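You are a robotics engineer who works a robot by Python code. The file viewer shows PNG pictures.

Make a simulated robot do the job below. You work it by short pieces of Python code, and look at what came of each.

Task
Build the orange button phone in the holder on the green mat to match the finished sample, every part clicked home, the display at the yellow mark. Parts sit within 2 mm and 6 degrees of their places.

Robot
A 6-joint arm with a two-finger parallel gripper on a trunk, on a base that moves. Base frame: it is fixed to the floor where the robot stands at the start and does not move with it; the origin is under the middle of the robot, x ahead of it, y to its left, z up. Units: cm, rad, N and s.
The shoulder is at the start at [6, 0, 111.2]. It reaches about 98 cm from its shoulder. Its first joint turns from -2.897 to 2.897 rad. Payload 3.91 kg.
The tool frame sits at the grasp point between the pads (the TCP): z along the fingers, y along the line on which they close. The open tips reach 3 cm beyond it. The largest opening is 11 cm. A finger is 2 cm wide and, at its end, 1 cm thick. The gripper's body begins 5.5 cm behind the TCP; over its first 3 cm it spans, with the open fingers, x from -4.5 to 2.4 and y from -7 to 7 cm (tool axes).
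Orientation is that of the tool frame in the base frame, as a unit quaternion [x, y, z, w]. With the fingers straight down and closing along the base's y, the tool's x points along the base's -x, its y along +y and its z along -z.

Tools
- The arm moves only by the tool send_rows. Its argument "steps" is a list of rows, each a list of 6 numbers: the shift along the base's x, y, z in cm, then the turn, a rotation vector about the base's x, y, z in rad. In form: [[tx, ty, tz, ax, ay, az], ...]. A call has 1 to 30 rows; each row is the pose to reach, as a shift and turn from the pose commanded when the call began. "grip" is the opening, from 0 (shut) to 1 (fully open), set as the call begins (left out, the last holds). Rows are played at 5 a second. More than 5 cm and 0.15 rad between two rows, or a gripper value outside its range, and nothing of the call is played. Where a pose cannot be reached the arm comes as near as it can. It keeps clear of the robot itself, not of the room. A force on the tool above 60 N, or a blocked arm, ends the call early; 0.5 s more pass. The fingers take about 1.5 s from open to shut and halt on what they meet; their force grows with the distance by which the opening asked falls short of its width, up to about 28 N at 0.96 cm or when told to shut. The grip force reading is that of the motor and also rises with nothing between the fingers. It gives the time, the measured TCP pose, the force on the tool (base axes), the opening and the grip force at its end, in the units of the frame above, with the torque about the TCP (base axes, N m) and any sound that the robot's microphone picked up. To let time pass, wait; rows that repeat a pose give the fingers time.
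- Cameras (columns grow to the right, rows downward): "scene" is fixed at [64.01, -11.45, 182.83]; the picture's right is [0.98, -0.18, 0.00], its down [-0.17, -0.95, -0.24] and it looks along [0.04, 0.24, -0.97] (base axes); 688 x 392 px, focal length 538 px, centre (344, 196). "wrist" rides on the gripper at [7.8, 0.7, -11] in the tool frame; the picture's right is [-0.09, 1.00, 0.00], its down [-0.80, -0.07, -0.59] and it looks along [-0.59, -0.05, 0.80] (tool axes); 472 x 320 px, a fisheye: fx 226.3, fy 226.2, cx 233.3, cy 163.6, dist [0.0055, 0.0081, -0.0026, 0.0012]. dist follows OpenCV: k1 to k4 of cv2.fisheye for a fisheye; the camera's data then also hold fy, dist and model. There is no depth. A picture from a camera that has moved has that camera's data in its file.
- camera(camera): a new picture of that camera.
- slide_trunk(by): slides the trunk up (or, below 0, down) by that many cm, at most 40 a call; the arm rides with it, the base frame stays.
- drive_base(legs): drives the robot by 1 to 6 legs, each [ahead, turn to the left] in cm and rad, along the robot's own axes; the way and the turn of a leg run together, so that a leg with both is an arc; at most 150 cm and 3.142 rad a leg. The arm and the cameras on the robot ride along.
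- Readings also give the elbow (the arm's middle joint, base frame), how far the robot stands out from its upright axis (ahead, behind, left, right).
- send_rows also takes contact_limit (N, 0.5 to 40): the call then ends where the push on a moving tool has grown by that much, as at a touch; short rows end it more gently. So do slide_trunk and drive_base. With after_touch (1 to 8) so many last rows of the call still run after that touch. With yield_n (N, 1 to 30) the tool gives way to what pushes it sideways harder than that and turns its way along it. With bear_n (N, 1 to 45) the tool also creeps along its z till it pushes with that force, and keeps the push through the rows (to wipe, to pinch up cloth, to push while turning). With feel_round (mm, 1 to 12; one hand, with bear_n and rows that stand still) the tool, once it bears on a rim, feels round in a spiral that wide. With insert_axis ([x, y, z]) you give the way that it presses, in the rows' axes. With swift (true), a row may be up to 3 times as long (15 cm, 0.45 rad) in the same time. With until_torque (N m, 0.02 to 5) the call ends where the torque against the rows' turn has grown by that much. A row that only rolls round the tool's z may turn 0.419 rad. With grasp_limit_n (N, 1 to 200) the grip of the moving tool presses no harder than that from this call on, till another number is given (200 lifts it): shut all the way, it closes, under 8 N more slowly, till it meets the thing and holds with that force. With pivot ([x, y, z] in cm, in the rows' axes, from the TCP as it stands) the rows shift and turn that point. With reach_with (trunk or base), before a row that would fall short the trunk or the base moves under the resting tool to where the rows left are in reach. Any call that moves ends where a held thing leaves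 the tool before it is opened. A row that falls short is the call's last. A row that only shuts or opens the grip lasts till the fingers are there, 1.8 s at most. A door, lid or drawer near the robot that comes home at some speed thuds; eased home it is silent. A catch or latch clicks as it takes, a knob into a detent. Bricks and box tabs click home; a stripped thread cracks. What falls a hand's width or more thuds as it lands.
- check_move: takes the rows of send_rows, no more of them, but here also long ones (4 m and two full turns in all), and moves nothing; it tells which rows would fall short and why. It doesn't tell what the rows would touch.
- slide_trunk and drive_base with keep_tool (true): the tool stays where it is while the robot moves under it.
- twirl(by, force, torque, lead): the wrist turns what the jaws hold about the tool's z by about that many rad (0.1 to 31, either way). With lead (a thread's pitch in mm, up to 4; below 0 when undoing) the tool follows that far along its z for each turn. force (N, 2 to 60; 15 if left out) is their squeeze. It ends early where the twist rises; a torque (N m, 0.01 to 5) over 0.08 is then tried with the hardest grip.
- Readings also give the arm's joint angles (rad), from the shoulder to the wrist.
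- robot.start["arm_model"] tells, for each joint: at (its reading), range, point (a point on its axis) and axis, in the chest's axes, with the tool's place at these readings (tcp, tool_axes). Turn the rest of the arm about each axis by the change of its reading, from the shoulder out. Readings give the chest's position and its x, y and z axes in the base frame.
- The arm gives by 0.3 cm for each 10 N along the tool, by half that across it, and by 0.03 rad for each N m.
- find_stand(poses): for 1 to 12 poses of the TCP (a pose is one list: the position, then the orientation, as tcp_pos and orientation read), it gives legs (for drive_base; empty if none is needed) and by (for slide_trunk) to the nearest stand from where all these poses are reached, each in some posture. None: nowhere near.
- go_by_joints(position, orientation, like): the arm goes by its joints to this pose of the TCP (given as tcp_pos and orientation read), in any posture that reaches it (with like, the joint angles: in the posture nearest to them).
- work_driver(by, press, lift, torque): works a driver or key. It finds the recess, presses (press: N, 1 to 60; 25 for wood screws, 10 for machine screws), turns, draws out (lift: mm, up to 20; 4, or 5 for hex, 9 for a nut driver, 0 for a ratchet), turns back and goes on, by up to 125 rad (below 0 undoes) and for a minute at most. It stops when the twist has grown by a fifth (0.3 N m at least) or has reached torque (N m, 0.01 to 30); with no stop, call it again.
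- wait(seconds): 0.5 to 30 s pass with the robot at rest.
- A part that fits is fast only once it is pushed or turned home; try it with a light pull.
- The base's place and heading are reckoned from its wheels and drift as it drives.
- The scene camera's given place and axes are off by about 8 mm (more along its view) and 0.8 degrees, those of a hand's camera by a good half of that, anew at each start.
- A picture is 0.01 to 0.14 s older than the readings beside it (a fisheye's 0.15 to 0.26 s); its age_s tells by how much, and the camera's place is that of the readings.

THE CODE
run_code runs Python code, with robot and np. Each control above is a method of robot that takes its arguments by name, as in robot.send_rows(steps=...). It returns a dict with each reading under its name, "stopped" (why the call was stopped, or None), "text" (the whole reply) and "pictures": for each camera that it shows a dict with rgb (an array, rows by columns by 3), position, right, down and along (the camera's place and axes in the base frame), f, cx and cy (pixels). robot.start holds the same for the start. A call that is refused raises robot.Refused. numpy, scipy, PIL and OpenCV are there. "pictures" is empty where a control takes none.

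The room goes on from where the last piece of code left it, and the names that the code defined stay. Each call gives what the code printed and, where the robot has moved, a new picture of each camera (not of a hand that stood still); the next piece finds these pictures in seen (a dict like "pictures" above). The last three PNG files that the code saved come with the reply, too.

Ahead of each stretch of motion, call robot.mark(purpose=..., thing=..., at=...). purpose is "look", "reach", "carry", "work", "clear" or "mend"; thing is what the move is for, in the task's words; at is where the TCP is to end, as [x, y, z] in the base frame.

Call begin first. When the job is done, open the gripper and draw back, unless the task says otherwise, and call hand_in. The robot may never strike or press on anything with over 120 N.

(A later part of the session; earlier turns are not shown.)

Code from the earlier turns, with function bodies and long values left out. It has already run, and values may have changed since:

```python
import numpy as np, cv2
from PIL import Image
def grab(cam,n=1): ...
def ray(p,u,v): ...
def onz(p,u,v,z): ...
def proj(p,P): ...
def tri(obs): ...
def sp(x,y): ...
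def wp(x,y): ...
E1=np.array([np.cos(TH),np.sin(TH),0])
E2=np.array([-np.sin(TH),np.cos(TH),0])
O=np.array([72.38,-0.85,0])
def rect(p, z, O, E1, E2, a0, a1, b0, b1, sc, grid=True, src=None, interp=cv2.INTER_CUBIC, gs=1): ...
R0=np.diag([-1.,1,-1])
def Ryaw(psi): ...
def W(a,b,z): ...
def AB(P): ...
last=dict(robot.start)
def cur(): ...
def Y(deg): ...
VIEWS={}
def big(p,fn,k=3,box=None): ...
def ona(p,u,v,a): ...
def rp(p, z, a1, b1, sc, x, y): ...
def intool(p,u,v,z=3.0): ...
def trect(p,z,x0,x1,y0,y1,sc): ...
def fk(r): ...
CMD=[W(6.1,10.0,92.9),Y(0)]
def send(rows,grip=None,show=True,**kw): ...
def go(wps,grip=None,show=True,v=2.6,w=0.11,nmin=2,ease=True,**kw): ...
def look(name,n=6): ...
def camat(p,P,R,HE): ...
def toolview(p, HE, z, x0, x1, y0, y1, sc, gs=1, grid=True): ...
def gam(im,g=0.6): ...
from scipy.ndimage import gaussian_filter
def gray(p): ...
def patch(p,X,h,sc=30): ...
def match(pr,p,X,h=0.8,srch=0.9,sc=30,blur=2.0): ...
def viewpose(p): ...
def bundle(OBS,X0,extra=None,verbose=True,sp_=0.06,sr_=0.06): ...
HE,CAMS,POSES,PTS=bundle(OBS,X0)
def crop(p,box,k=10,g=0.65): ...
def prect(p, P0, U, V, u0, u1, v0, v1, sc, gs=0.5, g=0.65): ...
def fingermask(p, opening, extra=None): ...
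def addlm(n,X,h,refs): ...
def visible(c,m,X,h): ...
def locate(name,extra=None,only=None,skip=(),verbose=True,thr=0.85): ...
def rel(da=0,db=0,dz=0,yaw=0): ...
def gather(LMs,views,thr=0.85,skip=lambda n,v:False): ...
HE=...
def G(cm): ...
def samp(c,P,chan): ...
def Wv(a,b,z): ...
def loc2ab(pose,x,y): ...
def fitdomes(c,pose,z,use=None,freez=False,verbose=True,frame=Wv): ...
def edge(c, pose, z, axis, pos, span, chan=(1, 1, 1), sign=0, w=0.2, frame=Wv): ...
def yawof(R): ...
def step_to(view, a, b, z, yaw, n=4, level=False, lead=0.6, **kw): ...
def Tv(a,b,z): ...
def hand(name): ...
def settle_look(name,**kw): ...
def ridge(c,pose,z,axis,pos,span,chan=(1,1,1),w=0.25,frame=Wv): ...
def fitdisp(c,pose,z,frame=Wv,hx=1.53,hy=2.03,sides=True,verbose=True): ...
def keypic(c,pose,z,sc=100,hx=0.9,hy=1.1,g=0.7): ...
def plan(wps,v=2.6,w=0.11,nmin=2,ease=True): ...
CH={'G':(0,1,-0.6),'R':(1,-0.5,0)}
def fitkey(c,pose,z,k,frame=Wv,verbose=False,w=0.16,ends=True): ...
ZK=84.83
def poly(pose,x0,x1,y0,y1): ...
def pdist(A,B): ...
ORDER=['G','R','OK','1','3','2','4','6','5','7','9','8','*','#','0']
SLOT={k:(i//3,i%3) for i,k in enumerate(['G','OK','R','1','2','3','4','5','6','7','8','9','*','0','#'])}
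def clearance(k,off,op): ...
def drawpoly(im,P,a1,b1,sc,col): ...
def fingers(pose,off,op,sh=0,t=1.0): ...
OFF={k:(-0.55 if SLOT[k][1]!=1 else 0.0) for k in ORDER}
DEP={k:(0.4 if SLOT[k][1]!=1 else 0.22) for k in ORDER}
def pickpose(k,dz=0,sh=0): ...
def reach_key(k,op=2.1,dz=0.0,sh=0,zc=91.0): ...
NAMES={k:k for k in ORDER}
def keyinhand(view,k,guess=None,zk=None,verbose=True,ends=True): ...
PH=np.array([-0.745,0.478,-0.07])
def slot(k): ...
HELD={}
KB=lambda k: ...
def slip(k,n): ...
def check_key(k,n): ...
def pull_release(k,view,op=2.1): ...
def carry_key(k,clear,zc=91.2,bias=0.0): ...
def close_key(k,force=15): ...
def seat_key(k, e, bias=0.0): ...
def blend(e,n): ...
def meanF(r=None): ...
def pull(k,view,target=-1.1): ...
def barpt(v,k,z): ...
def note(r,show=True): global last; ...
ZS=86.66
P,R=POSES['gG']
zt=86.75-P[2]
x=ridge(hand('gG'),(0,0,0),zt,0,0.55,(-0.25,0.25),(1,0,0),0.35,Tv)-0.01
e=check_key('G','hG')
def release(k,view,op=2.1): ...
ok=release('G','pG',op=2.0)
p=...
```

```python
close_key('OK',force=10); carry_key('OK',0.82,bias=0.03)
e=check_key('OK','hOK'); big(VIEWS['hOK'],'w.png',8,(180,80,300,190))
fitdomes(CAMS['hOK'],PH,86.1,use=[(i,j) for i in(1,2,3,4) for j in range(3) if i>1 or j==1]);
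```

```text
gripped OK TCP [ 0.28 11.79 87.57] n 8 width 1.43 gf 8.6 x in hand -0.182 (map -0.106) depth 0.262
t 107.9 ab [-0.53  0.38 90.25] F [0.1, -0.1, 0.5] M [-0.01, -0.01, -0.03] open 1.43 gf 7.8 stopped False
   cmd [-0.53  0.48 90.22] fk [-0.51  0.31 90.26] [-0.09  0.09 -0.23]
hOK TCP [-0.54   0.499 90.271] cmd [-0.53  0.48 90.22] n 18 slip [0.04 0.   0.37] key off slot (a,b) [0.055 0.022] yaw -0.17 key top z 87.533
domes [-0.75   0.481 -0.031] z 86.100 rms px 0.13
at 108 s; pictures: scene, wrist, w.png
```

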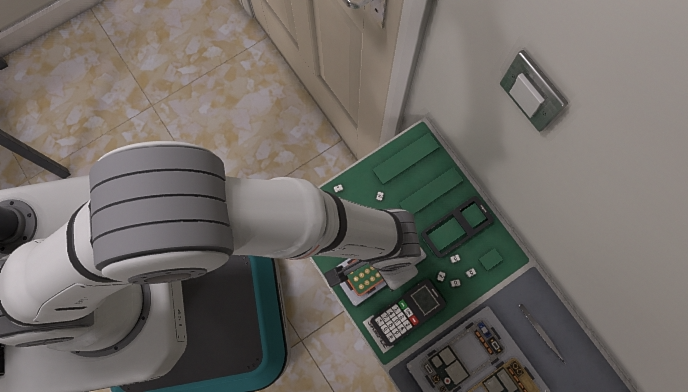

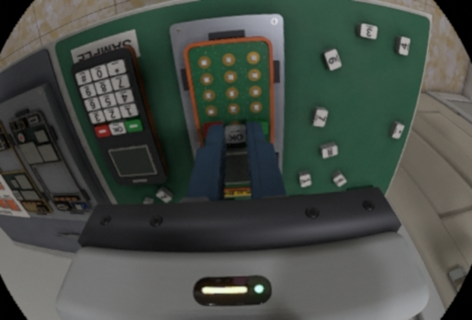

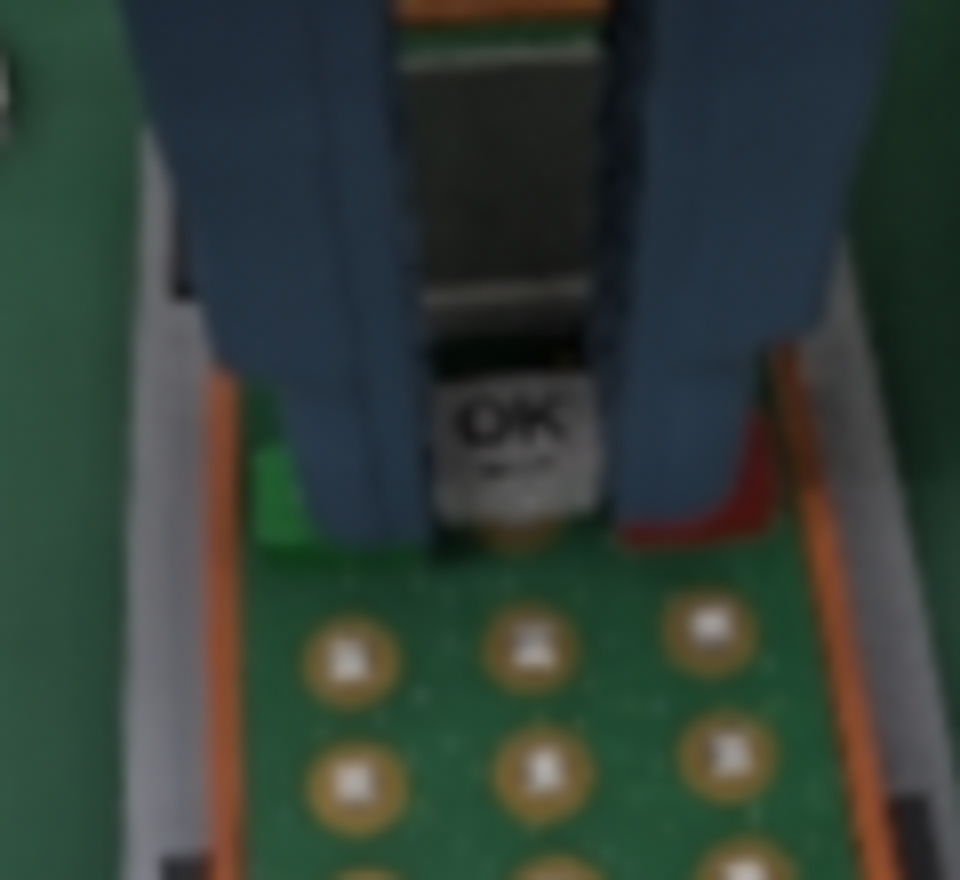

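```python
def faredge(k,v,x0=None):
    q,zt=HELD[k]; x0=q[0] if x0 is None else x0
    return x0+np.mean([edge(hand(v),(x0,0,0),zt,0,0.535,s_,CH.get(k,(1,1,1)),-1,0.2,Tv) for s_ in((0.33,0.55),(-0.55,-0.33))])-0.535
zt=HELD['OK'][1]
Image.fromarray(np.hstack([gam(toolview(VIEWS[v],HE,-zt,-1.5,1.5,-1.5,1.5,150,gs=0.5),0.5) for v in('rOK','gOK','hOK')])).save('z.png')
print([faredge('OK',v) for v in('rOK','gOK','hOK')])
```

```text
[np.float64(-0.14596760664152486), np.float64(-0.18196760664152478), np.float64(-0.1634676066415247)]
at 108 s; pictures: z.png
```

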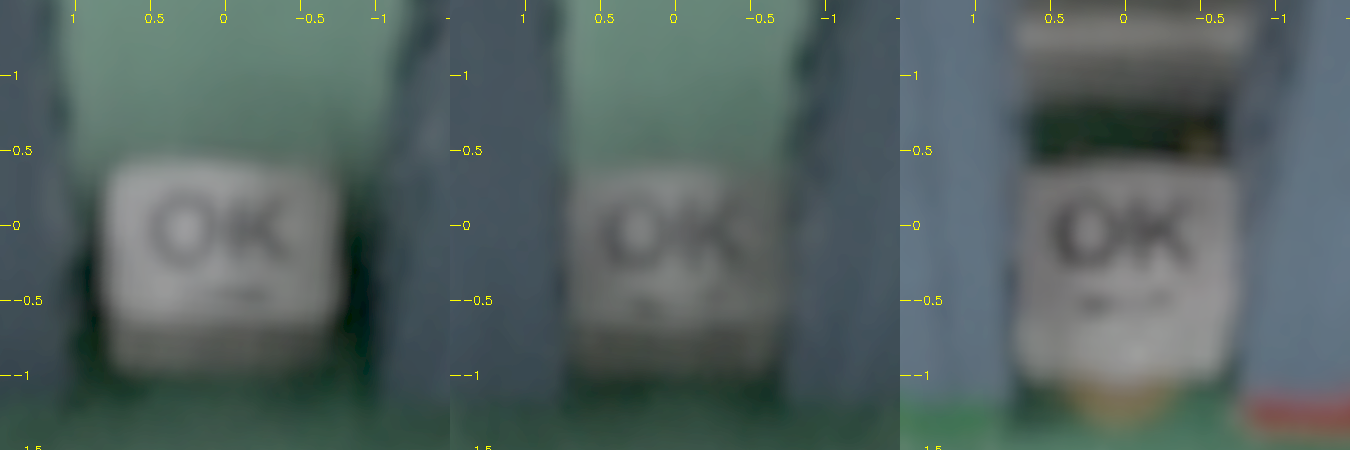

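```python
def slip(k,n):
    q0,zt=HELD[k]; x=q0[0]
    def f(v,h):
        I=toolview(dict(VIEWS[v],rgb=np.ascontiguousarray(VIEWS[v]['rgbf'][...,0 if k=='G' else 1])),HE,-zt,x-0.42-h-0.3,x+0.42+h+0.3,-0.5-h-0.3,0.5+h+0.3,50,grid=False); I=np.log(I.clip(1))
        return np.ascontiguousarray((gaussian_filter(I,1.8)-gaussian_filter(I,5))[15:-15,15:-15])
    T=f('g'+k,0); I=f(n,0.2); C=cv2.matchTemplate(I,T,cv2.TM_CCOEFF_NORMED); j,i=np.unravel_index(C.argmax(),C.shape)
    return (10-j)/50,(10-i)/50,C.max()
def check_key(k,n):
    p=settle_look(n,extra=KB(k),verbose=False); P,R=POSES[n]; q0,zt=HELD[k]; s=slip(k,n); fe=faredge(k,n)
    Kc=AB(P+R@R0@np.array([q0[0]+(s[0] if s[2]>0.6 and abs(s[0])>0.03 else 0),0,zt])); a,b=slot(k)
    print(n,'TCP',np.round(AB(P),3),'cmd',np.round(AB(CMD[0]),2),'n',len(p['obs']),'slip',np.round(s,2),'x %.2f edge now %.2f'%(q0[0],fe),'| off slot',np.round([Kc[0]-a,Kc[1]-b],3),'yaw %.2f'%yawof(R),'key top z %.3f'%Kc[2],'F',meanF())
    return np.array([Kc[0]-a,Kc[1]-b,Kc[2]])
print(slip('OK','hOK'))
HELD['OK'][0][0]=-0.16
D=90.271-89.72
r=send([rel(-0.01,-0.015,-z) for z in (0.1,0.24,0.38,0.48,D)],contact_limit=2,show=False); print(r['stopped'])
e=check_key('OK','lOK'); big(VIEWS['lOK'],'w.png',8,(180,80,300,190))
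```

```text
(np.float64(0.0), np.float64(0.0), np.float32(0.88066447))
stopped in row 5: the force on the tool changed by as much as was asked; the commanded pose now lies on the row's line, as far along as the tool got
lOK TCP [-0.429  0.56  89.793] cmd [-0.46  0.35 89.77] n 18 slip [0.  0.  0.9] x -0.16 edge now -0.16 | off slot [0.148 0.083] yaw -0.17 key top z 87.055 F [-0.39 -0.35  0.65]
at 111 s; pictures: scene, wrist, w.png
```

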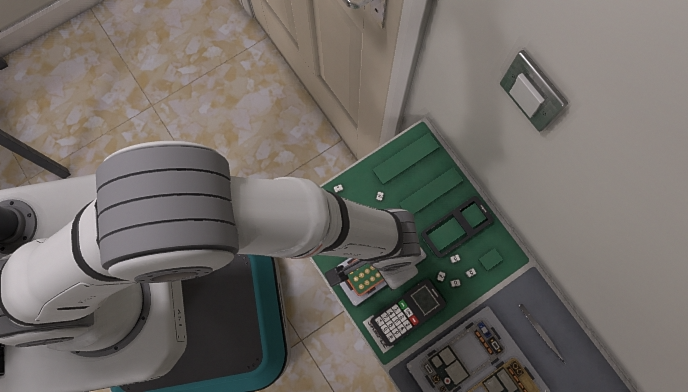

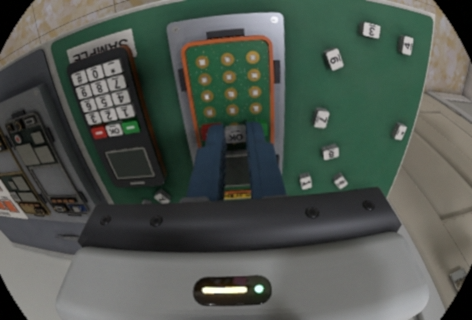

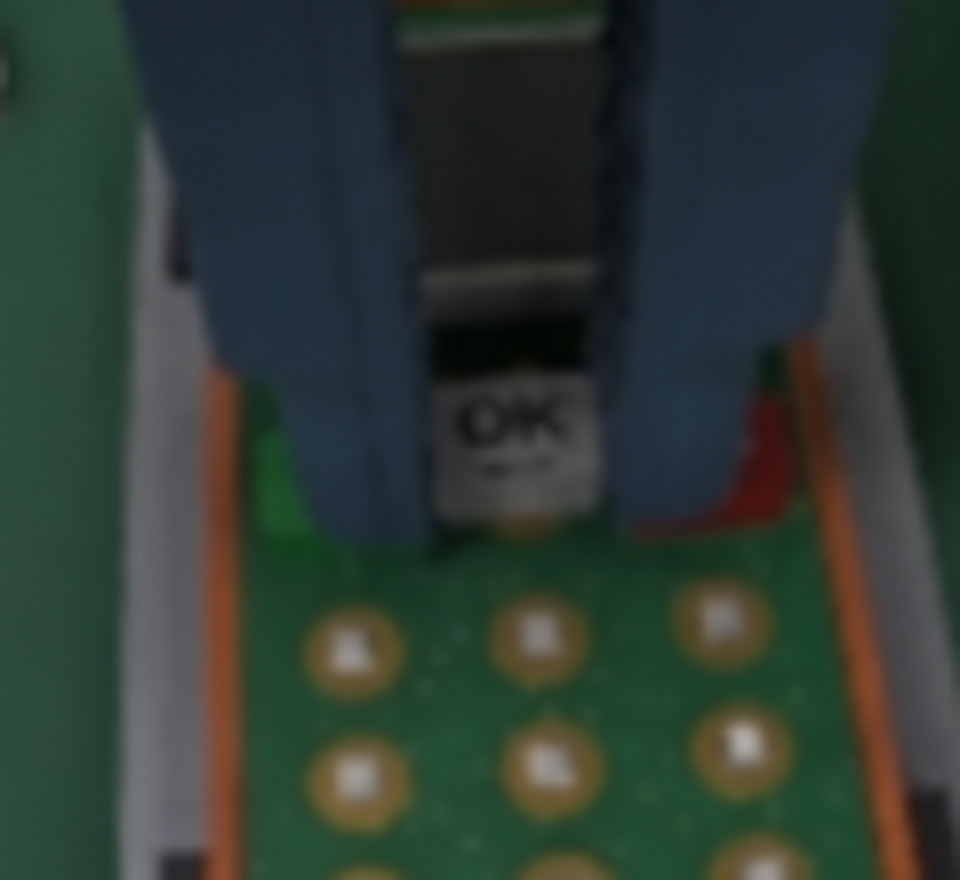

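```python
CMD[0]=POSES['lOK'][0].copy()
send([rel(-0.05,-0.035,0.03),rel(-0.1,-0.07,0.02)],show=False)
e=check_key('OK','lOK2')
```

```text
lOK2 TCP [-0.537  0.502 89.794] cmd [-0.53  0.49 89.81] n 18 slip [0.  0.  0.9] x -0.16 edge now -0.16 | off slot [0.04  0.026] yaw -0.16 key top z 87.056 F [-0.67  0.42  0.35]
at 112 s; pictures: scene, wrist
```

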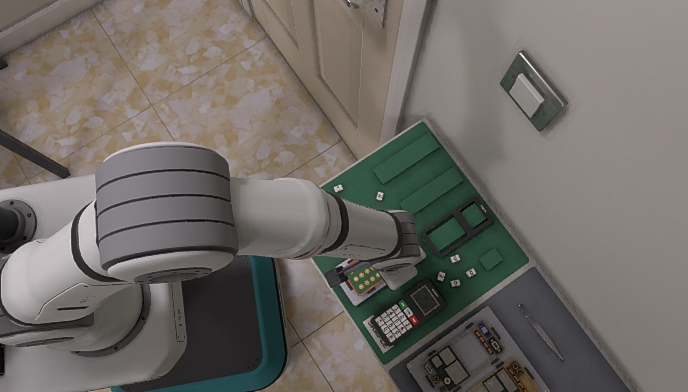

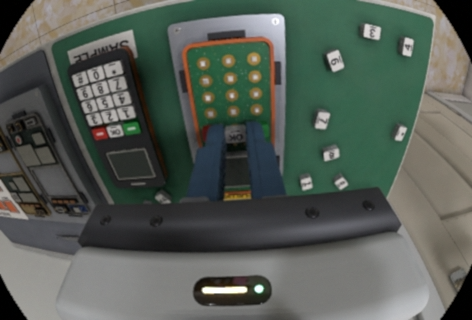

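```python
send([[0]*6],grip=G(1.85),show=False)
p=settle_look('dOK',extra=KB('OK'),verbose=True); big(p,'w.png',8,(180,80,300,190))
Image.fromarray(gam(rect(CAMS['dOK'],86.76,O,E1,E2,-3,1.5,-2.5,3.5,150,gs=0.5),0.5)).save('z.png')
fitkey(CAMS['dOK'],(*slot('OK'),0),86.76,'OK',verbose=True)
```

```text
dOK pose [-0.525  0.5   89.794] [-0.05  0.15 -0.16] read [-0.5   0.4  89.82] cmd [-0.53  0.49 89.81] n 18 rms 0.14 ['SAM2', 'SAM3', 'hc1', 'k3', 'k4', 'k7', 'k8', 'k9', 's1', 's3', 's7', 's9', 'sOK', 'sd1', 'sd2', 'sd3', 'sd4', 'spk']
key OK [-0.79  0.48  8.35] size [1.19 1.49]
at 113 s; pictures: scene, wrist, w.png, z.png
```

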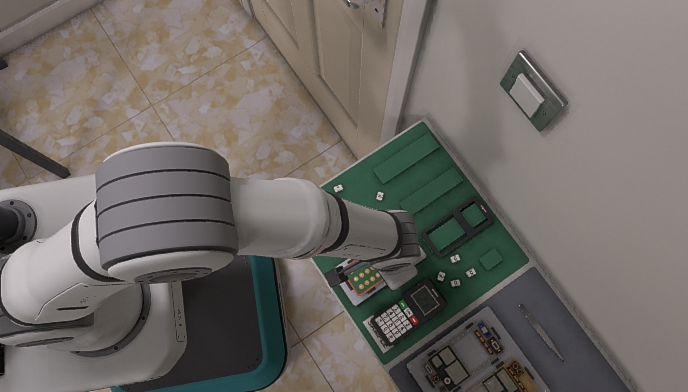

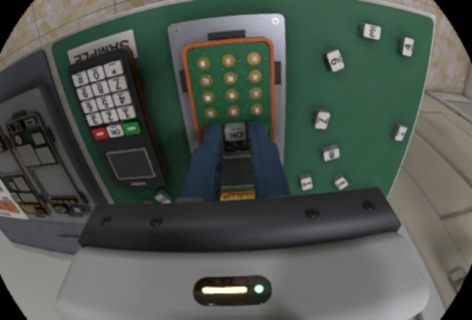

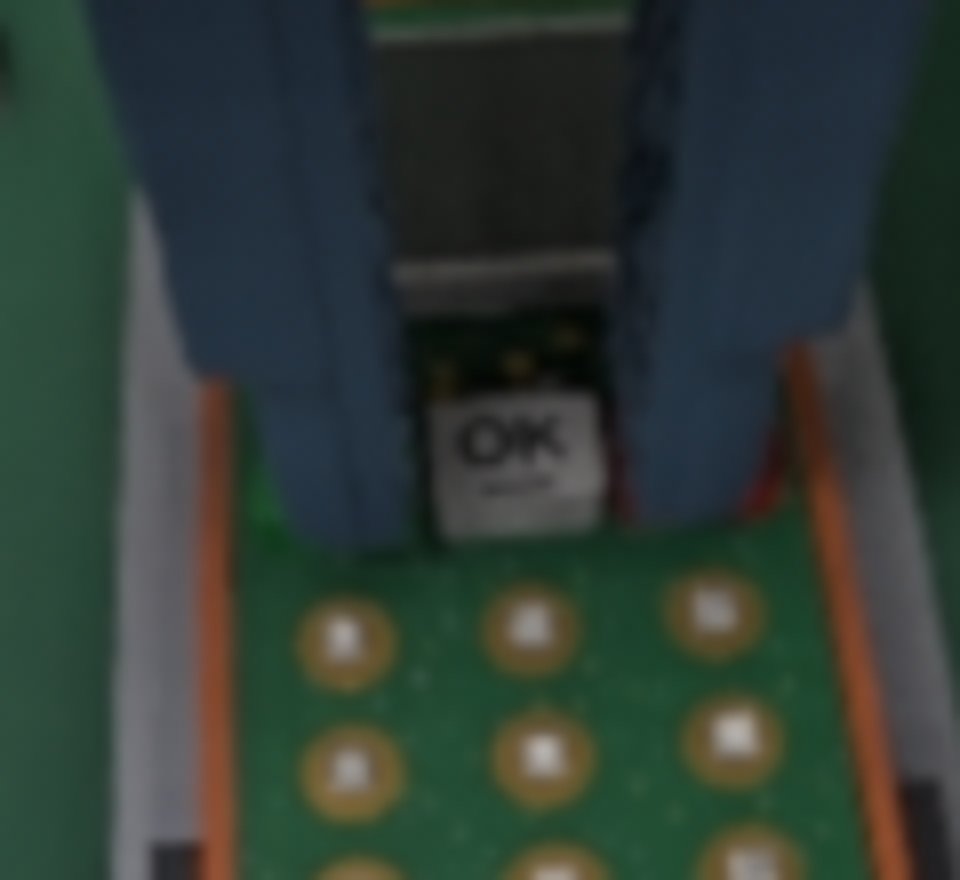

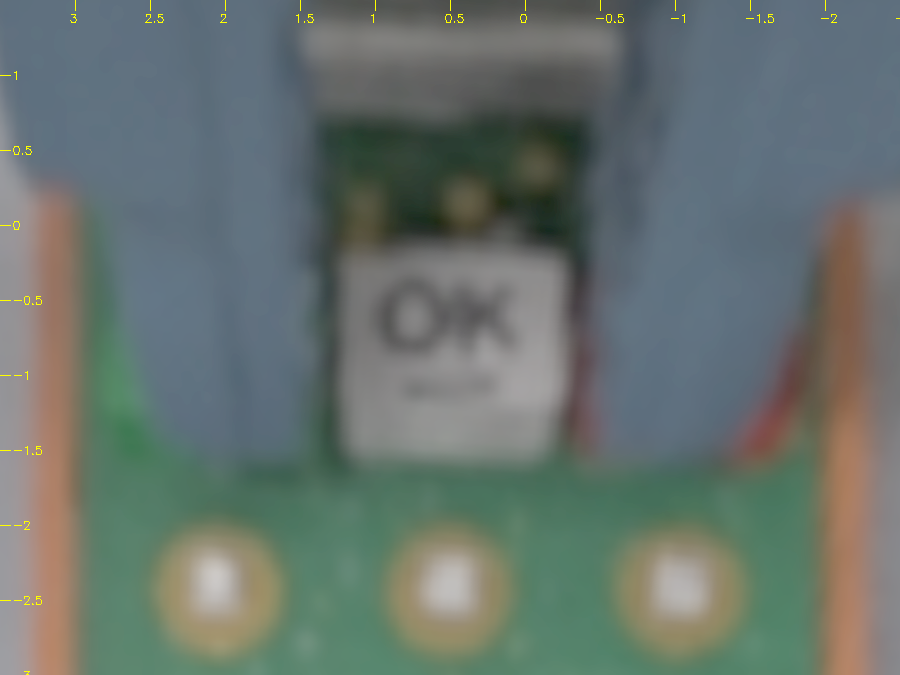

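```python
def press_key(k,view,lim=4.0):
    a,b=slot(k); P=AB(POSES[view][0]); CMD[0]=POSES[view][0].copy(); da,db=a-0.15-P[0],b-P[1]
    robot.mark(purpose='work',thing='key '+NAMES[k],at=W(a-0.15,b,89.75).tolist())
    send([rel(da/2,db/2,90.05-P[2]),rel(da,db,90.15-P[2])],show=False)
    send([[0]*6],grip=G(0.1),show=False)
    r=send([rel(0,0,-z) for z in (0.14,0.23,0.31,0.39,0.47,0.55,0.63,0.7)],contact_limit=lim,show=False)
    snap='heard: snap' in r['text'] and 'pop' not in r['text']
    look('q'+k); locate('q'+k,verbose=False); CMD[0]=POSES['q'+k][0].copy()
    print('press',k,'snap',snap,'stopped',bool(r['stopped']),r['wrist_force'],'TCP',np.round(AB(POSES['q'+k][0]),3),'open',r['opening'])
    return snap
ok=press_key('OK','dOK'); big(VIEWS['qOK'],'w.png',8,(180,80,300,190))
```

```text
> t 116.9 heard: snap
press OK snap True stopped True [-0.5, 0.0, 1.1] TCP [-0.906  0.406 89.798] open 0.02
at 117 s; pictures: scene, wrist, w.png
```

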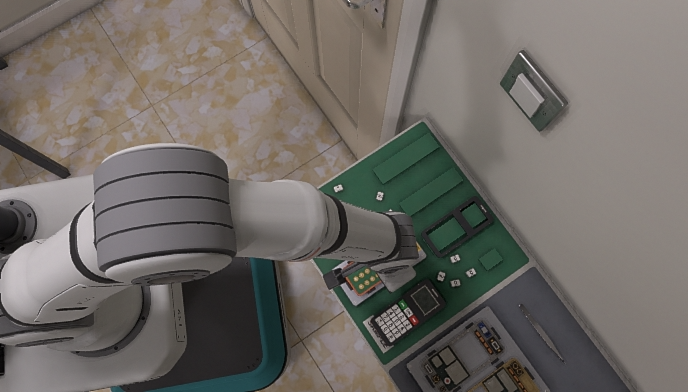

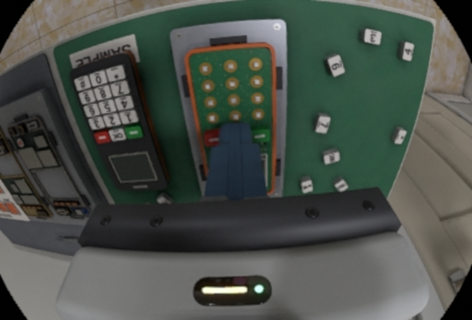

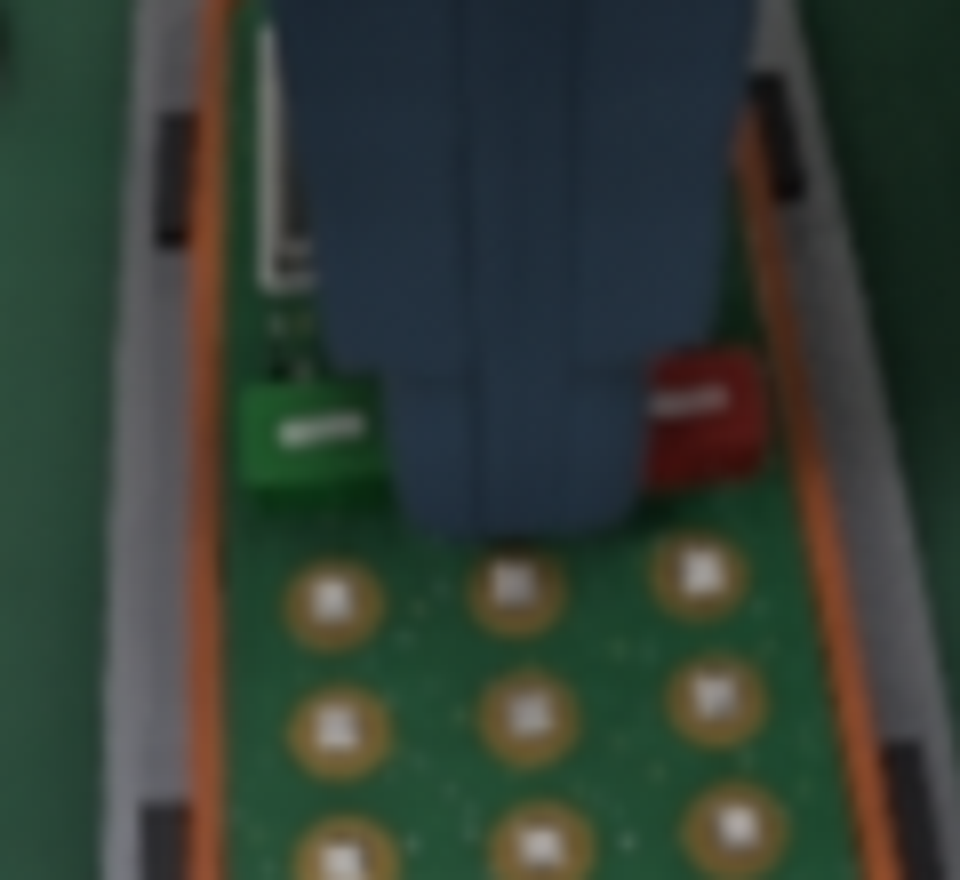

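```python
for k in ORDER:
    if SLOT[k][1]==1: DEP[k]=0.17
def liftoff(k):
    robot.mark(purpose='clear',thing='key '+NAMES[k],at=(CMD[0]+[0,0,0.5]).tolist())
    send([rel(0,0,0.5)],show=False)
liftoff('OK')
reach_key('1',op=1.95,dz=0.62,sh=0.06)
p=settle_look('r1'); keyinhand('r1','1'); big(p,'w.png',4,(120,20,350,200))
```

```text
t 121.2 ab [ 6.33  6.17 88.  ] F [0.1, -0.2, -0.7] M [-0.01, -0.02, 0.02] open 1.91 gf 0.1 stopped False
   cmd [ 6.39  6.29 88.05] fk [ 6.24  5.96 87.99] [-7.0000e-02 -7.0000e-02  1.0464e+02]
r1 pose [ 6.228  6.224 87.928] [-5.0000e-02 -8.0000e-02  1.0472e+02] read [ 6.23  6.02 87.96] cmd [ 6.39  6.29 88.05] n 3 rms 0.22 ['hc1', 'k9', 'rs']
key 1 in hand frame [ 0.572 -0.218 -0.041] z -3.098 size [1.04 1.5 ] expected [ 0.57 -0.23 -0.02]
at 122 s; pictures: scene, wrist, w.png
```

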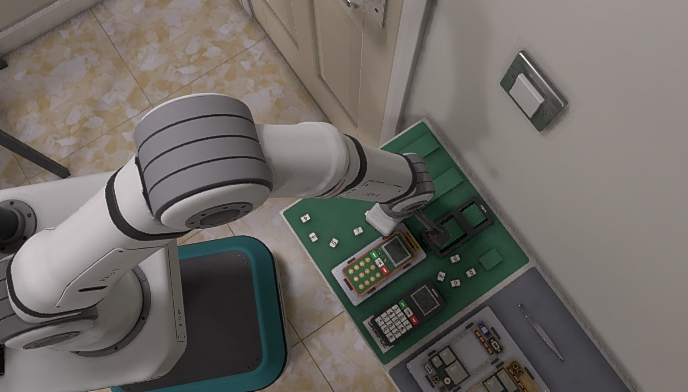

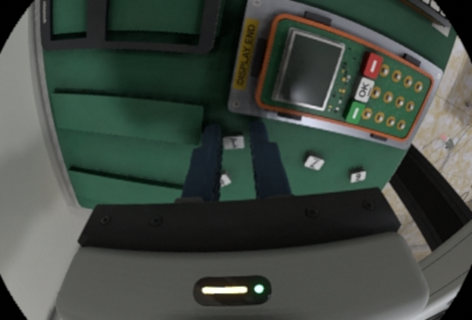

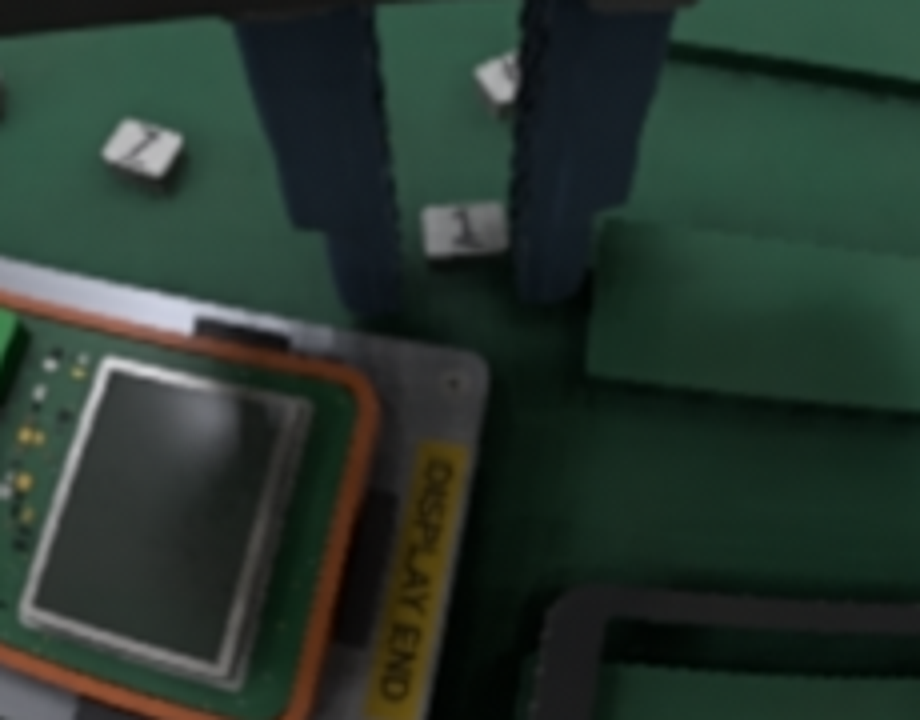

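```python
def descend_on(k,view,q,sh=0.0,gain=0.85):
    P,R=POSES[view]; y=np.radians(yawof(R)); dx,dy=q[0]+OFF[k],q[1]+sh
    da,db=gain*(np.cos(y)*dx-np.sin(y)*dy),gain*(np.sin(y)*dx+np.cos(y)*dy); D=P[2]-(ZK+3-DEP[k])
    CMD[0]=P.copy()
    r=send([rel(da,db,-D*u) for u in(0.1,0.45,0.8,1.0)],show=False,contact_limit=3); assert not r['stopped']
for k in ORDER:
    if SLOT[k][1]!=1: DEP[k]=0.35
descend_on('1','r1',(0.572,-0.218),sh=0.06)
close_key('1',force=10); carry_key('1',0.82,bias=0.03)
e=check_key('1','h1'); big(VIEWS['h1'],'w.png',8,(180,60,300,170))
```

```text
gripped 1 TCP [ 6.43  6.36 87.54] n 3 width 1.42 gf 8.2 x in hand 0.471 (map 0.494) depth 0.286
t 128.2 ab [-2.46  1.93 90.25] F [0.1, -0.2, -0.1] M [-0.02, 0.05, 0.0] open 1.41 gf 8.3 stopped False
   cmd [-2.58  2.08 90.19] fk [-2.46  1.95 90.29] [-0.24 -0.03  0.03]
h1 TCP [-2.502  2.131 90.276] cmd [-2.58  2.08 90.19] n 15 slip [-0.02  0.    0.64] x 0.47 edge now 0.47 | off slot [0.106 0.041] yaw 0.16 key top z 87.561 F [0.21 0.44 0.14]
at 129 s; pictures: scene, wrist, w.png
```

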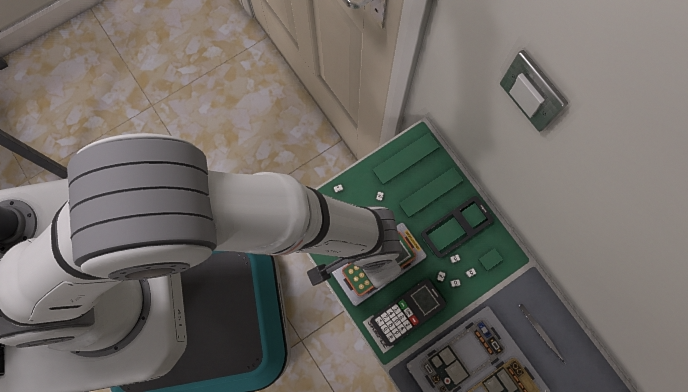

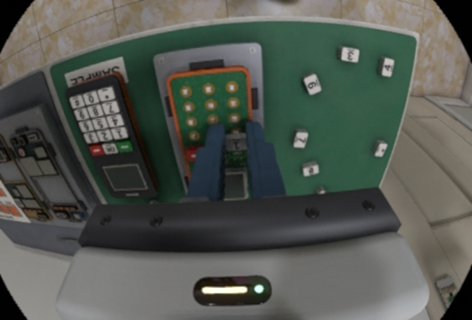

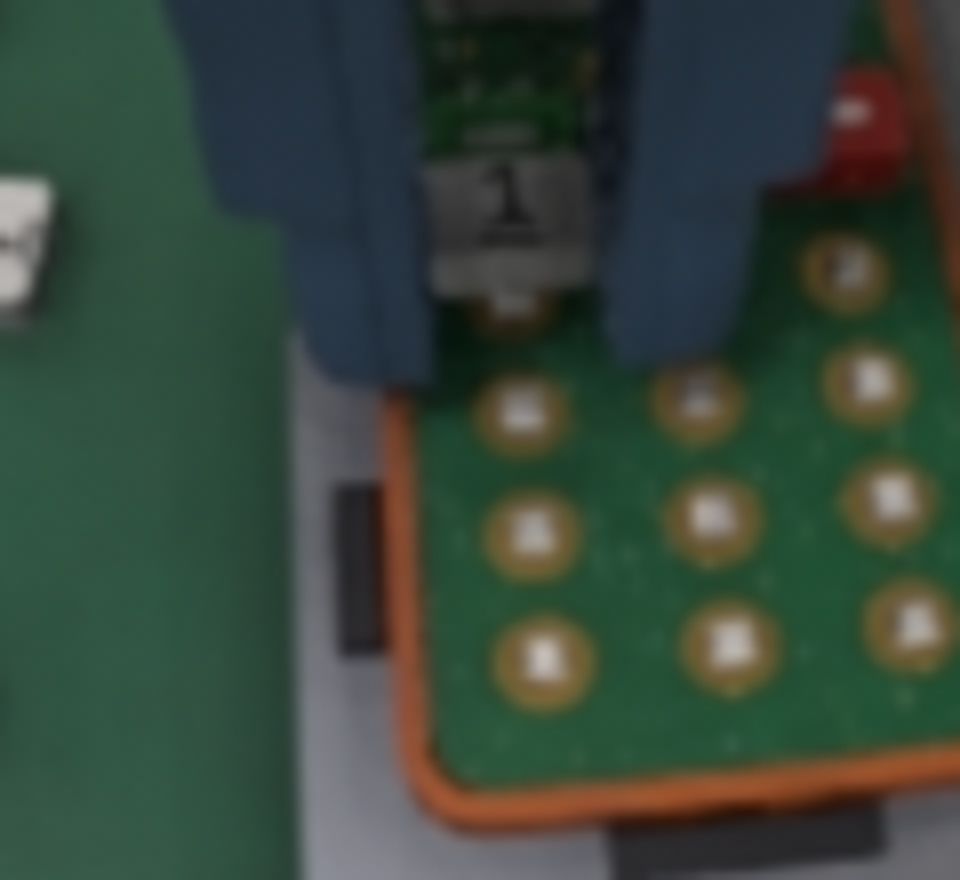

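```python
for k in ORDER:
    if SLOT[k][1]!=1: OFF[k]=-0.6
def seat_key(k,e,bias=0.025):
    D=e[2]-ZS; robot.mark(purpose='work',thing='key '+NAMES[k],at=(CMD[0]-[0,0,D]).tolist())
    zs=[0.08]+[z for z in np.arange(D-0.22,0.15,-0.24)[::-1]]+list(D+np.arange(-0.1,0.35,0.09))
    r=send([rel(bias-e[0],-e[1],-z) for z in zs],contact_limit=3.5,show=False)
    snap='heard: snap' in r['text'] and 'pop' not in r['text']; print('seat',k,'snap',snap,'stopped',bool(r['stopped']),r['wrist_force'])
    e=check_key(k,'p'+k)
    return snap and abs(e[2]-ZS)<0.12 and 'pop' not in last['text']
ok=seat_key('1',e)
if ok and release('1','p1'):
    reach_key('3')
    p=settle_look('r3'); keyinhand('r3','3'); big(p,'w.png',4,(120,20,350,200))
```

```text
> t 130.9 heard: snap
seat 1 snap True stopped True [-1.1, 0.8, 1.5]
p1 TCP [-2.605  2.113 89.401] cmd [-2.57  1.92 89.43] n 14 slip [-0.02  0.    0.7 ] x 0.47 edge now 0.50 | off slot [-0.003  0.027] yaw 0.22 key top z 86.685 F [-1.84  0.17  0.73]
t 134.2 ab [-8.38 11.03 87.52] F [0.5, -0.1, 0.1] M [-0.01, 0.0, 0.0] open 2.13 gf 0.1 stopped False
   cmd [-8.38 11.28 87.48] fk [-8.35 11.02 87.54] [-0.18  0.28 -4.17]
r3 pose [-8.381 11.26  87.586] [-0.24  0.31 -4.21] read [-8.32 11.06 87.56] cmd [-8.38 11.28 87.48] n 2 rms 0.30 ['SAM3', 'hc1']
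key 3 in hand frame [ 0.61   0.105 -0.557] z -2.752 size [1.06 1.5 ] expected [0.61 0.02 0.04]
at 135 s; pictures: scene, wrist, w.png
```

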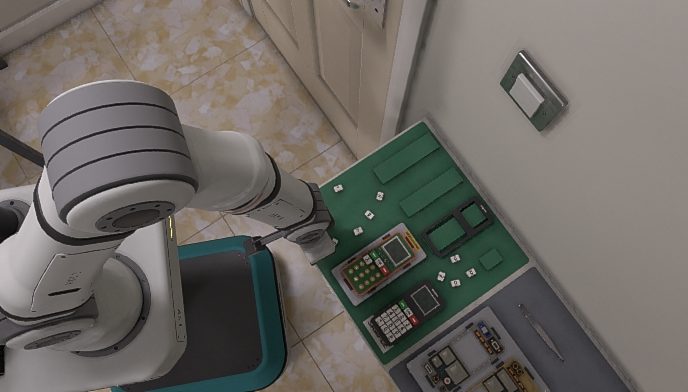

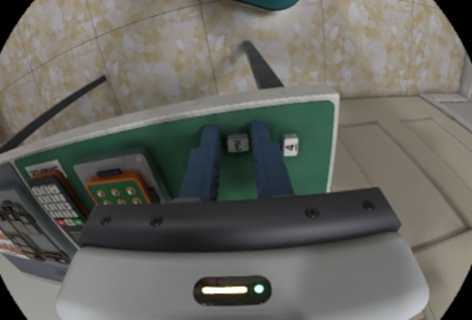

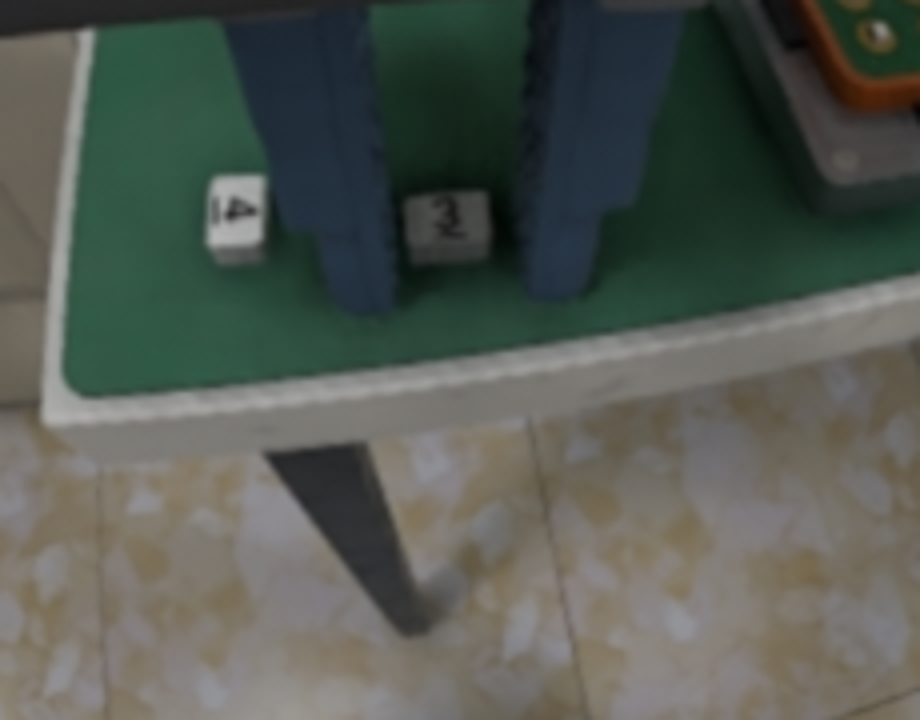

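```python
def do_outer(k):
    close_key(k,force=10); carry_key(k,0.82,bias=0.0)
    e=check_key(k,'h'+k); big(VIEWS['h'+k],'w.png',6,(160,20,320,180))
    if np.abs(e[:2]).max()>0.25 or abs(faredge(k,'h'+k)-HELD[k][0][0])>0.09: print('CHECK'); return False
    return seat_key(k,e,bias=0.01)
ok=do_outer('3')
if ok and release('3','p3',op=2.0):
    reach_key('2',op=2.0,dz=0.75,zc=91.2)
    p=settle_look('r2'); keyinhand('r2','2'); big(p,'z.png',4,(120,20,350,200))
```

```text
gripped 3 TCP [-8.45 11.28 87.53] n 2 width 1.42 gf 8.1 x in hand 0.565 (map 0.682) depth 0.305
t 138.1 ab [-2.55 -1.18 90.12] F [0.3, -0.5, 0.5] M [-0.02, 0.01, 0.06] open 1.42 gf 8.6 stopped False
   cmd [-2.71 -1.12 90.17] fk [-2.67 -1.25 90.16] [ 0.09  0.32 -0.36]
h3 TCP [-2.603 -1.087 90.177] cmd [-2.71 -1.12 90.17] n 14 slip [0.   0.   0.99] x 0.57 edge now 0.57 | off slot [0.098 0.043] yaw -0.10 key top z 87.480 F [-0.04  0.51 -0.2 ]
   > t 140.7 heard: snap
seat 3 snap True stopped True [0.9, 3.0, -0.8]
p3 TCP [-2.692 -1.164 89.37 ] cmd [-2.67 -1.32 89.34] n 13 slip [0.   0.   0.97] x 0.57 edge now 0.57 | off slot [ 0.015 -0.027] yaw 0.18 key top z 86.674 F [ 1.1   2.97 -1.39]
t 145.2 ab [ 7.56 -8.22 88.38] F [-0.2, 0.2, -0.3] M [-0.01, -0.01, 0.02] open 2.0 gf 0.1 stopped False
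   cmd [ 7.45 -8.01 88.41] fk [ 7.54 -8.32 88.42] [ 3.000e-02  1.200e-01 -5.651e+01]
r2 pose [ 7.555 -8.173 88.441] [ 2.000e-02  1.700e-01 -5.645e+01] read [ 7.6  -8.27 88.45] cmd [ 7.45 -8.01 88.41] n 12 rms 0.26 ['SAM3', 'fw1', 'fw2', 'lab2', 's1', 's3', 's7', 's9', 'sOK', 'sd1', 'sd3', 'sd4']
key 2 in hand frame [-5.810e-01 -1.000e-03  1.228e+00] z -3.612 size [1.03 1.51] expected [-0.58 -0.    0.06]
at 146 s; pictures: scene, wrist, w.png, z.png
```

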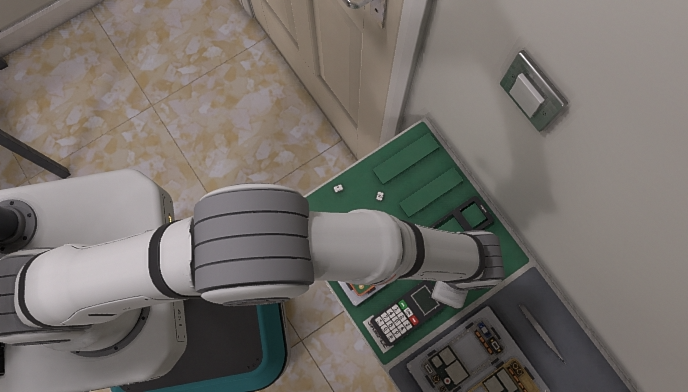

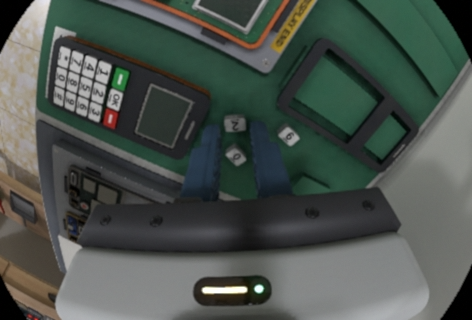

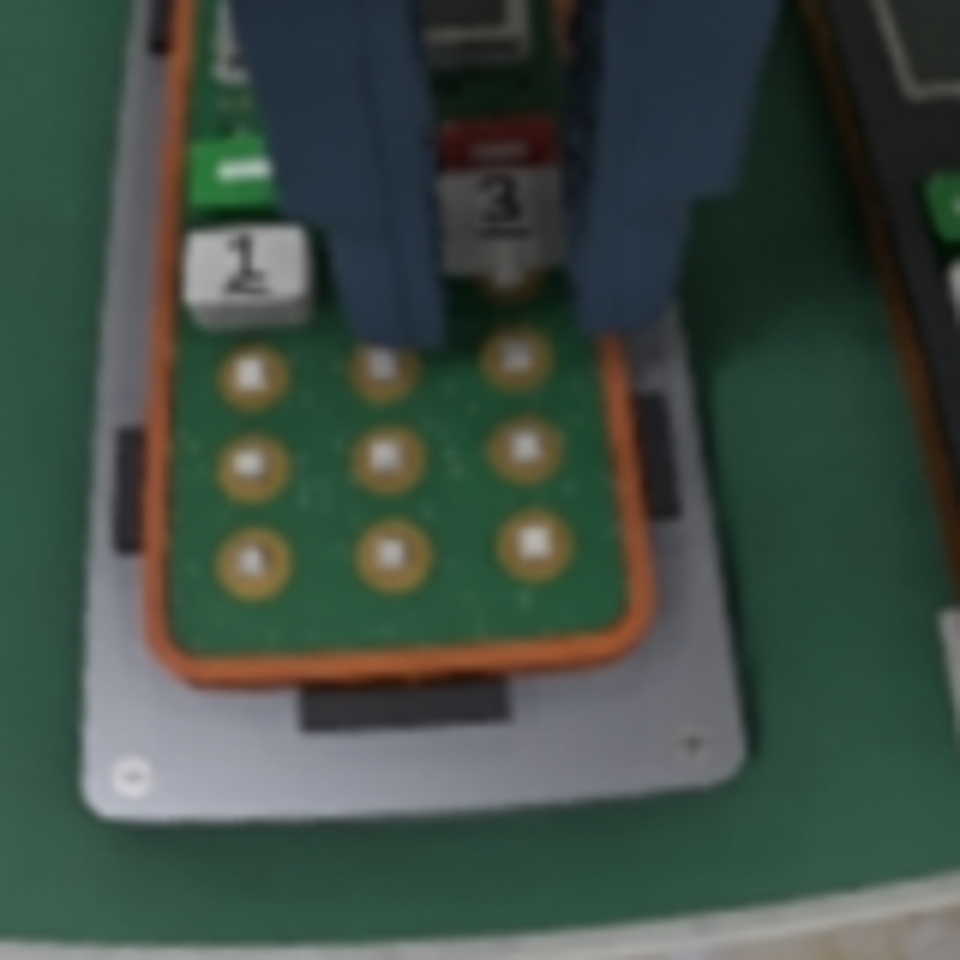

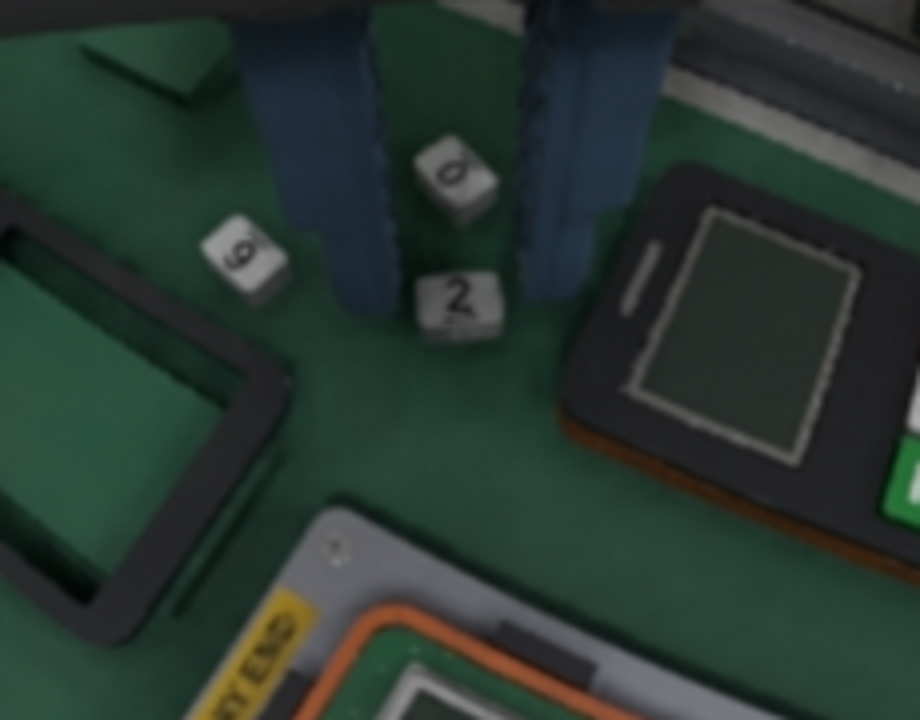

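```python
def seat_key(k,e,bias=0.025):
    D=e[2]-ZS; robot.mark(purpose='work',thing='key '+NAMES[k],at=(CMD[0]-[0,0,D]).tolist())
    zs=[0.08]+[z for z in np.arange(D-0.22,0.15,-0.24)[::-1]]+list(D+np.arange(-0.1,0.35,0.09)); zs.append(zs[-1]+0.06)
    r=send([rel(bias-e[0],-e[1],-z) for z in zs],contact_limit=3.5,after_touch=1,show=False)
    snap='heard: snap' in r['text'] and 'pop' not in r['text']; print('seat',k,'snap',snap,'stopped',bool(r['stopped']),r['wrist_force'])
    e=check_key(k,'p'+k)
    return snap and abs(e[2]-ZS)<0.12 and 'pop' not in last['text']
def lower_mid(k,e,bias=0.02):
    D=POSES['h'+k][0][2]-89.87
    r=send([rel(bias-e[0],-e[1],-z) for z in (0.03,0.25*D,0.6*D,0.87*D,D)],contact_limit=2,show=False); print('lowered, stopped',bool(r['stopped']))
    return check_key(k,'l'+k)
descend_on('2','r2',(-0.58,0.0))
close_key('2',force=10); carry_key('2',0.85,bias=0.0)
e=check_key('2','h2')
if np.abs(e[:2]).max()<0.25: e=lower_mid('2',e); big(VIEWS['l2'],'w.png',6,(160,20,320,180))
```

```text
gripped 2 TCP [ 7.37 -7.97 87.72] n 12 width 1.42 gf 8.4 x in hand -0.260 (map -0.314) depth 0.106
t 151.2 ab [-1.97  0.53 90.45] F [0.4, 0.2, 0.1] M [0.0, 0.02, -0.02] open 1.42 gf 8.2 stopped False
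   cmd [-1.89  0.48 90.4 ] fk [-2.06  0.37 90.43] [-0.12  0.21  0.11]
h2 TCP [-1.97   0.569 90.471] cmd [-1.89  0.48 90.4 ] n 16 slip [0.   0.   0.97] x -0.26 edge now -0.28 | off slot [-0.091  0.084] yaw 0.20 key top z 87.578 F [-0.05 -0.17 -0.02]
lowered, stopped False
l2 TCP [-1.919  0.548 89.859] cmd [-1.77  0.4  89.8 ] n 15 slip [0.   0.   0.97] x -0.26 edge now -0.26 | off slot [-0.039  0.064] yaw 0.22 key top z 86.966 F [-0.15  0.39  0.13]
at 154 s; pictures: scene, wrist, w.png
```

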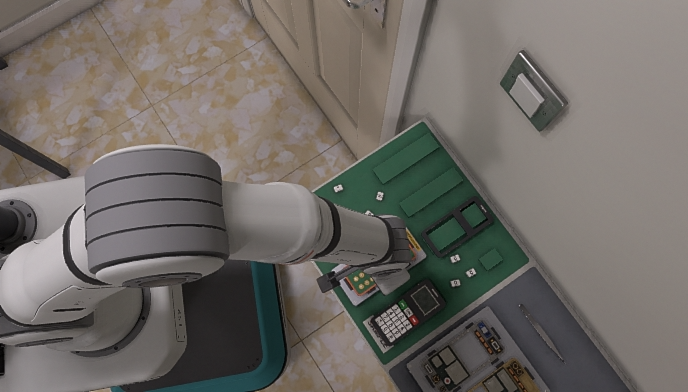

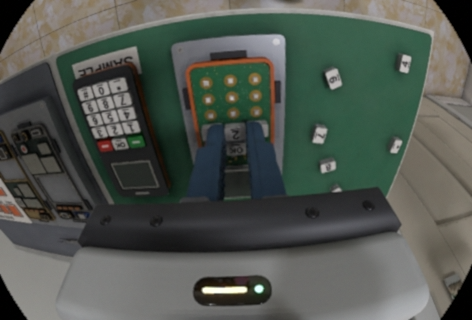

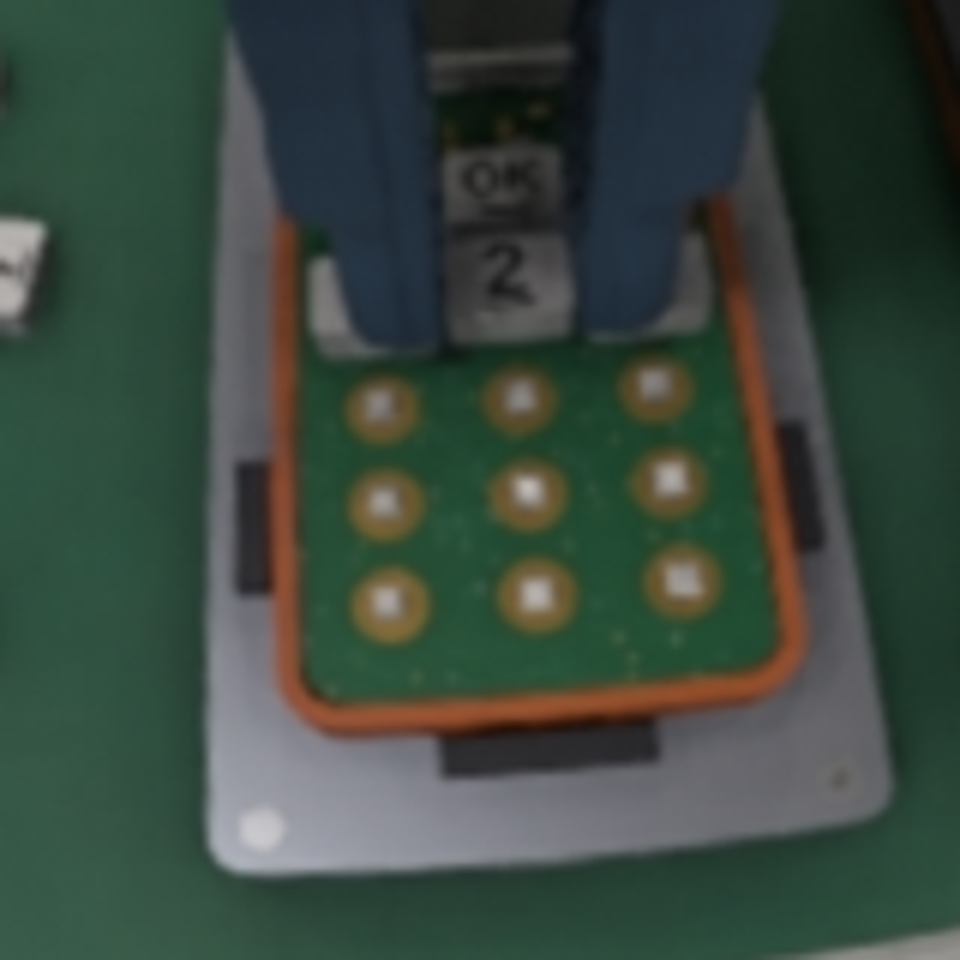

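```python
def press_key(k,view,lim=4.0):
    a,b=slot(k); P=AB(POSES[view][0]); CMD[0]=POSES[view][0].copy(); da,db=a-0.1-P[0],b-P[1]
    robot.mark(purpose='work',thing='key '+NAMES[k],at=W(a-0.1,b,89.75).tolist())
    send([rel(da/2,db/2,90.05-P[2]),rel(da,db,90.15-P[2])],show=False)
    send([[0]*6],grip=G(0.1),show=False)
    r=send([rel(0,0,-z) for z in (0.14,0.23,0.31,0.39,0.47,0.55,0.63,0.7)],contact_limit=lim,show=False)
    snap='heard: snap' in r['text'] and 'pop' not in r['text']
    settle_look('q'+k,verbose=False); CMD[0]=POSES['q'+k][0].copy()
    print('press',k,'snap',snap,'stopped',bool(r['stopped']),r['wrist_force'],'TCP',np.round(AB(POSES['q'+k][0]),3),'open',r['opening'])
    return snap
def drop_press(k,view):
    send([[0]*6],grip=G(1.85),show=False)
    p=look('d'+k); POSES['d'+k]=POSES[view]; big(p,'z0.png',6,(160,20,320,180))
    return press_key(k,view)
ok=drop_press('2','l2')
if ok:
    liftoff('2'); reach_key('4',op=2.2)
    p=settle_look('r4'); keyinhand('r4','4'); big(p,'z.png',4,(120,20,350,200))
```

```text
> t 157.8 heard: snap
press 2 snap True stopped True [-0.2, 0.4, 0.7] TCP [-2.327  0.471 89.79 ] open 0.0
t 162.1 ab [-6.88 15.36 87.44] F [0.3, 0.1, -0.1] M [-0.01, 0.0, -0.04] open 2.2 gf 0.2 stopped False
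   cmd [-7.   15.59 87.48] fk [-6.98 15.37 87.44] [ 1.000e-02  4.000e-01 -9.379e+01]
r4 pose [-6.962 15.523 87.519] [  0.13   0.31 -93.67] read [-6.88 15.38 87.53] cmd [-7.   15.59 87.48] n 2 rms 0.08 ['k#', 'k4']
key 4 in hand frame [ 0.573 -0.046 -1.782] z -2.686 size [1.04 1.5 ] expected [ 0.55 -0.04 -0.07]
at 163 s; pictures: scene, wrist, z0.png, z.png
```

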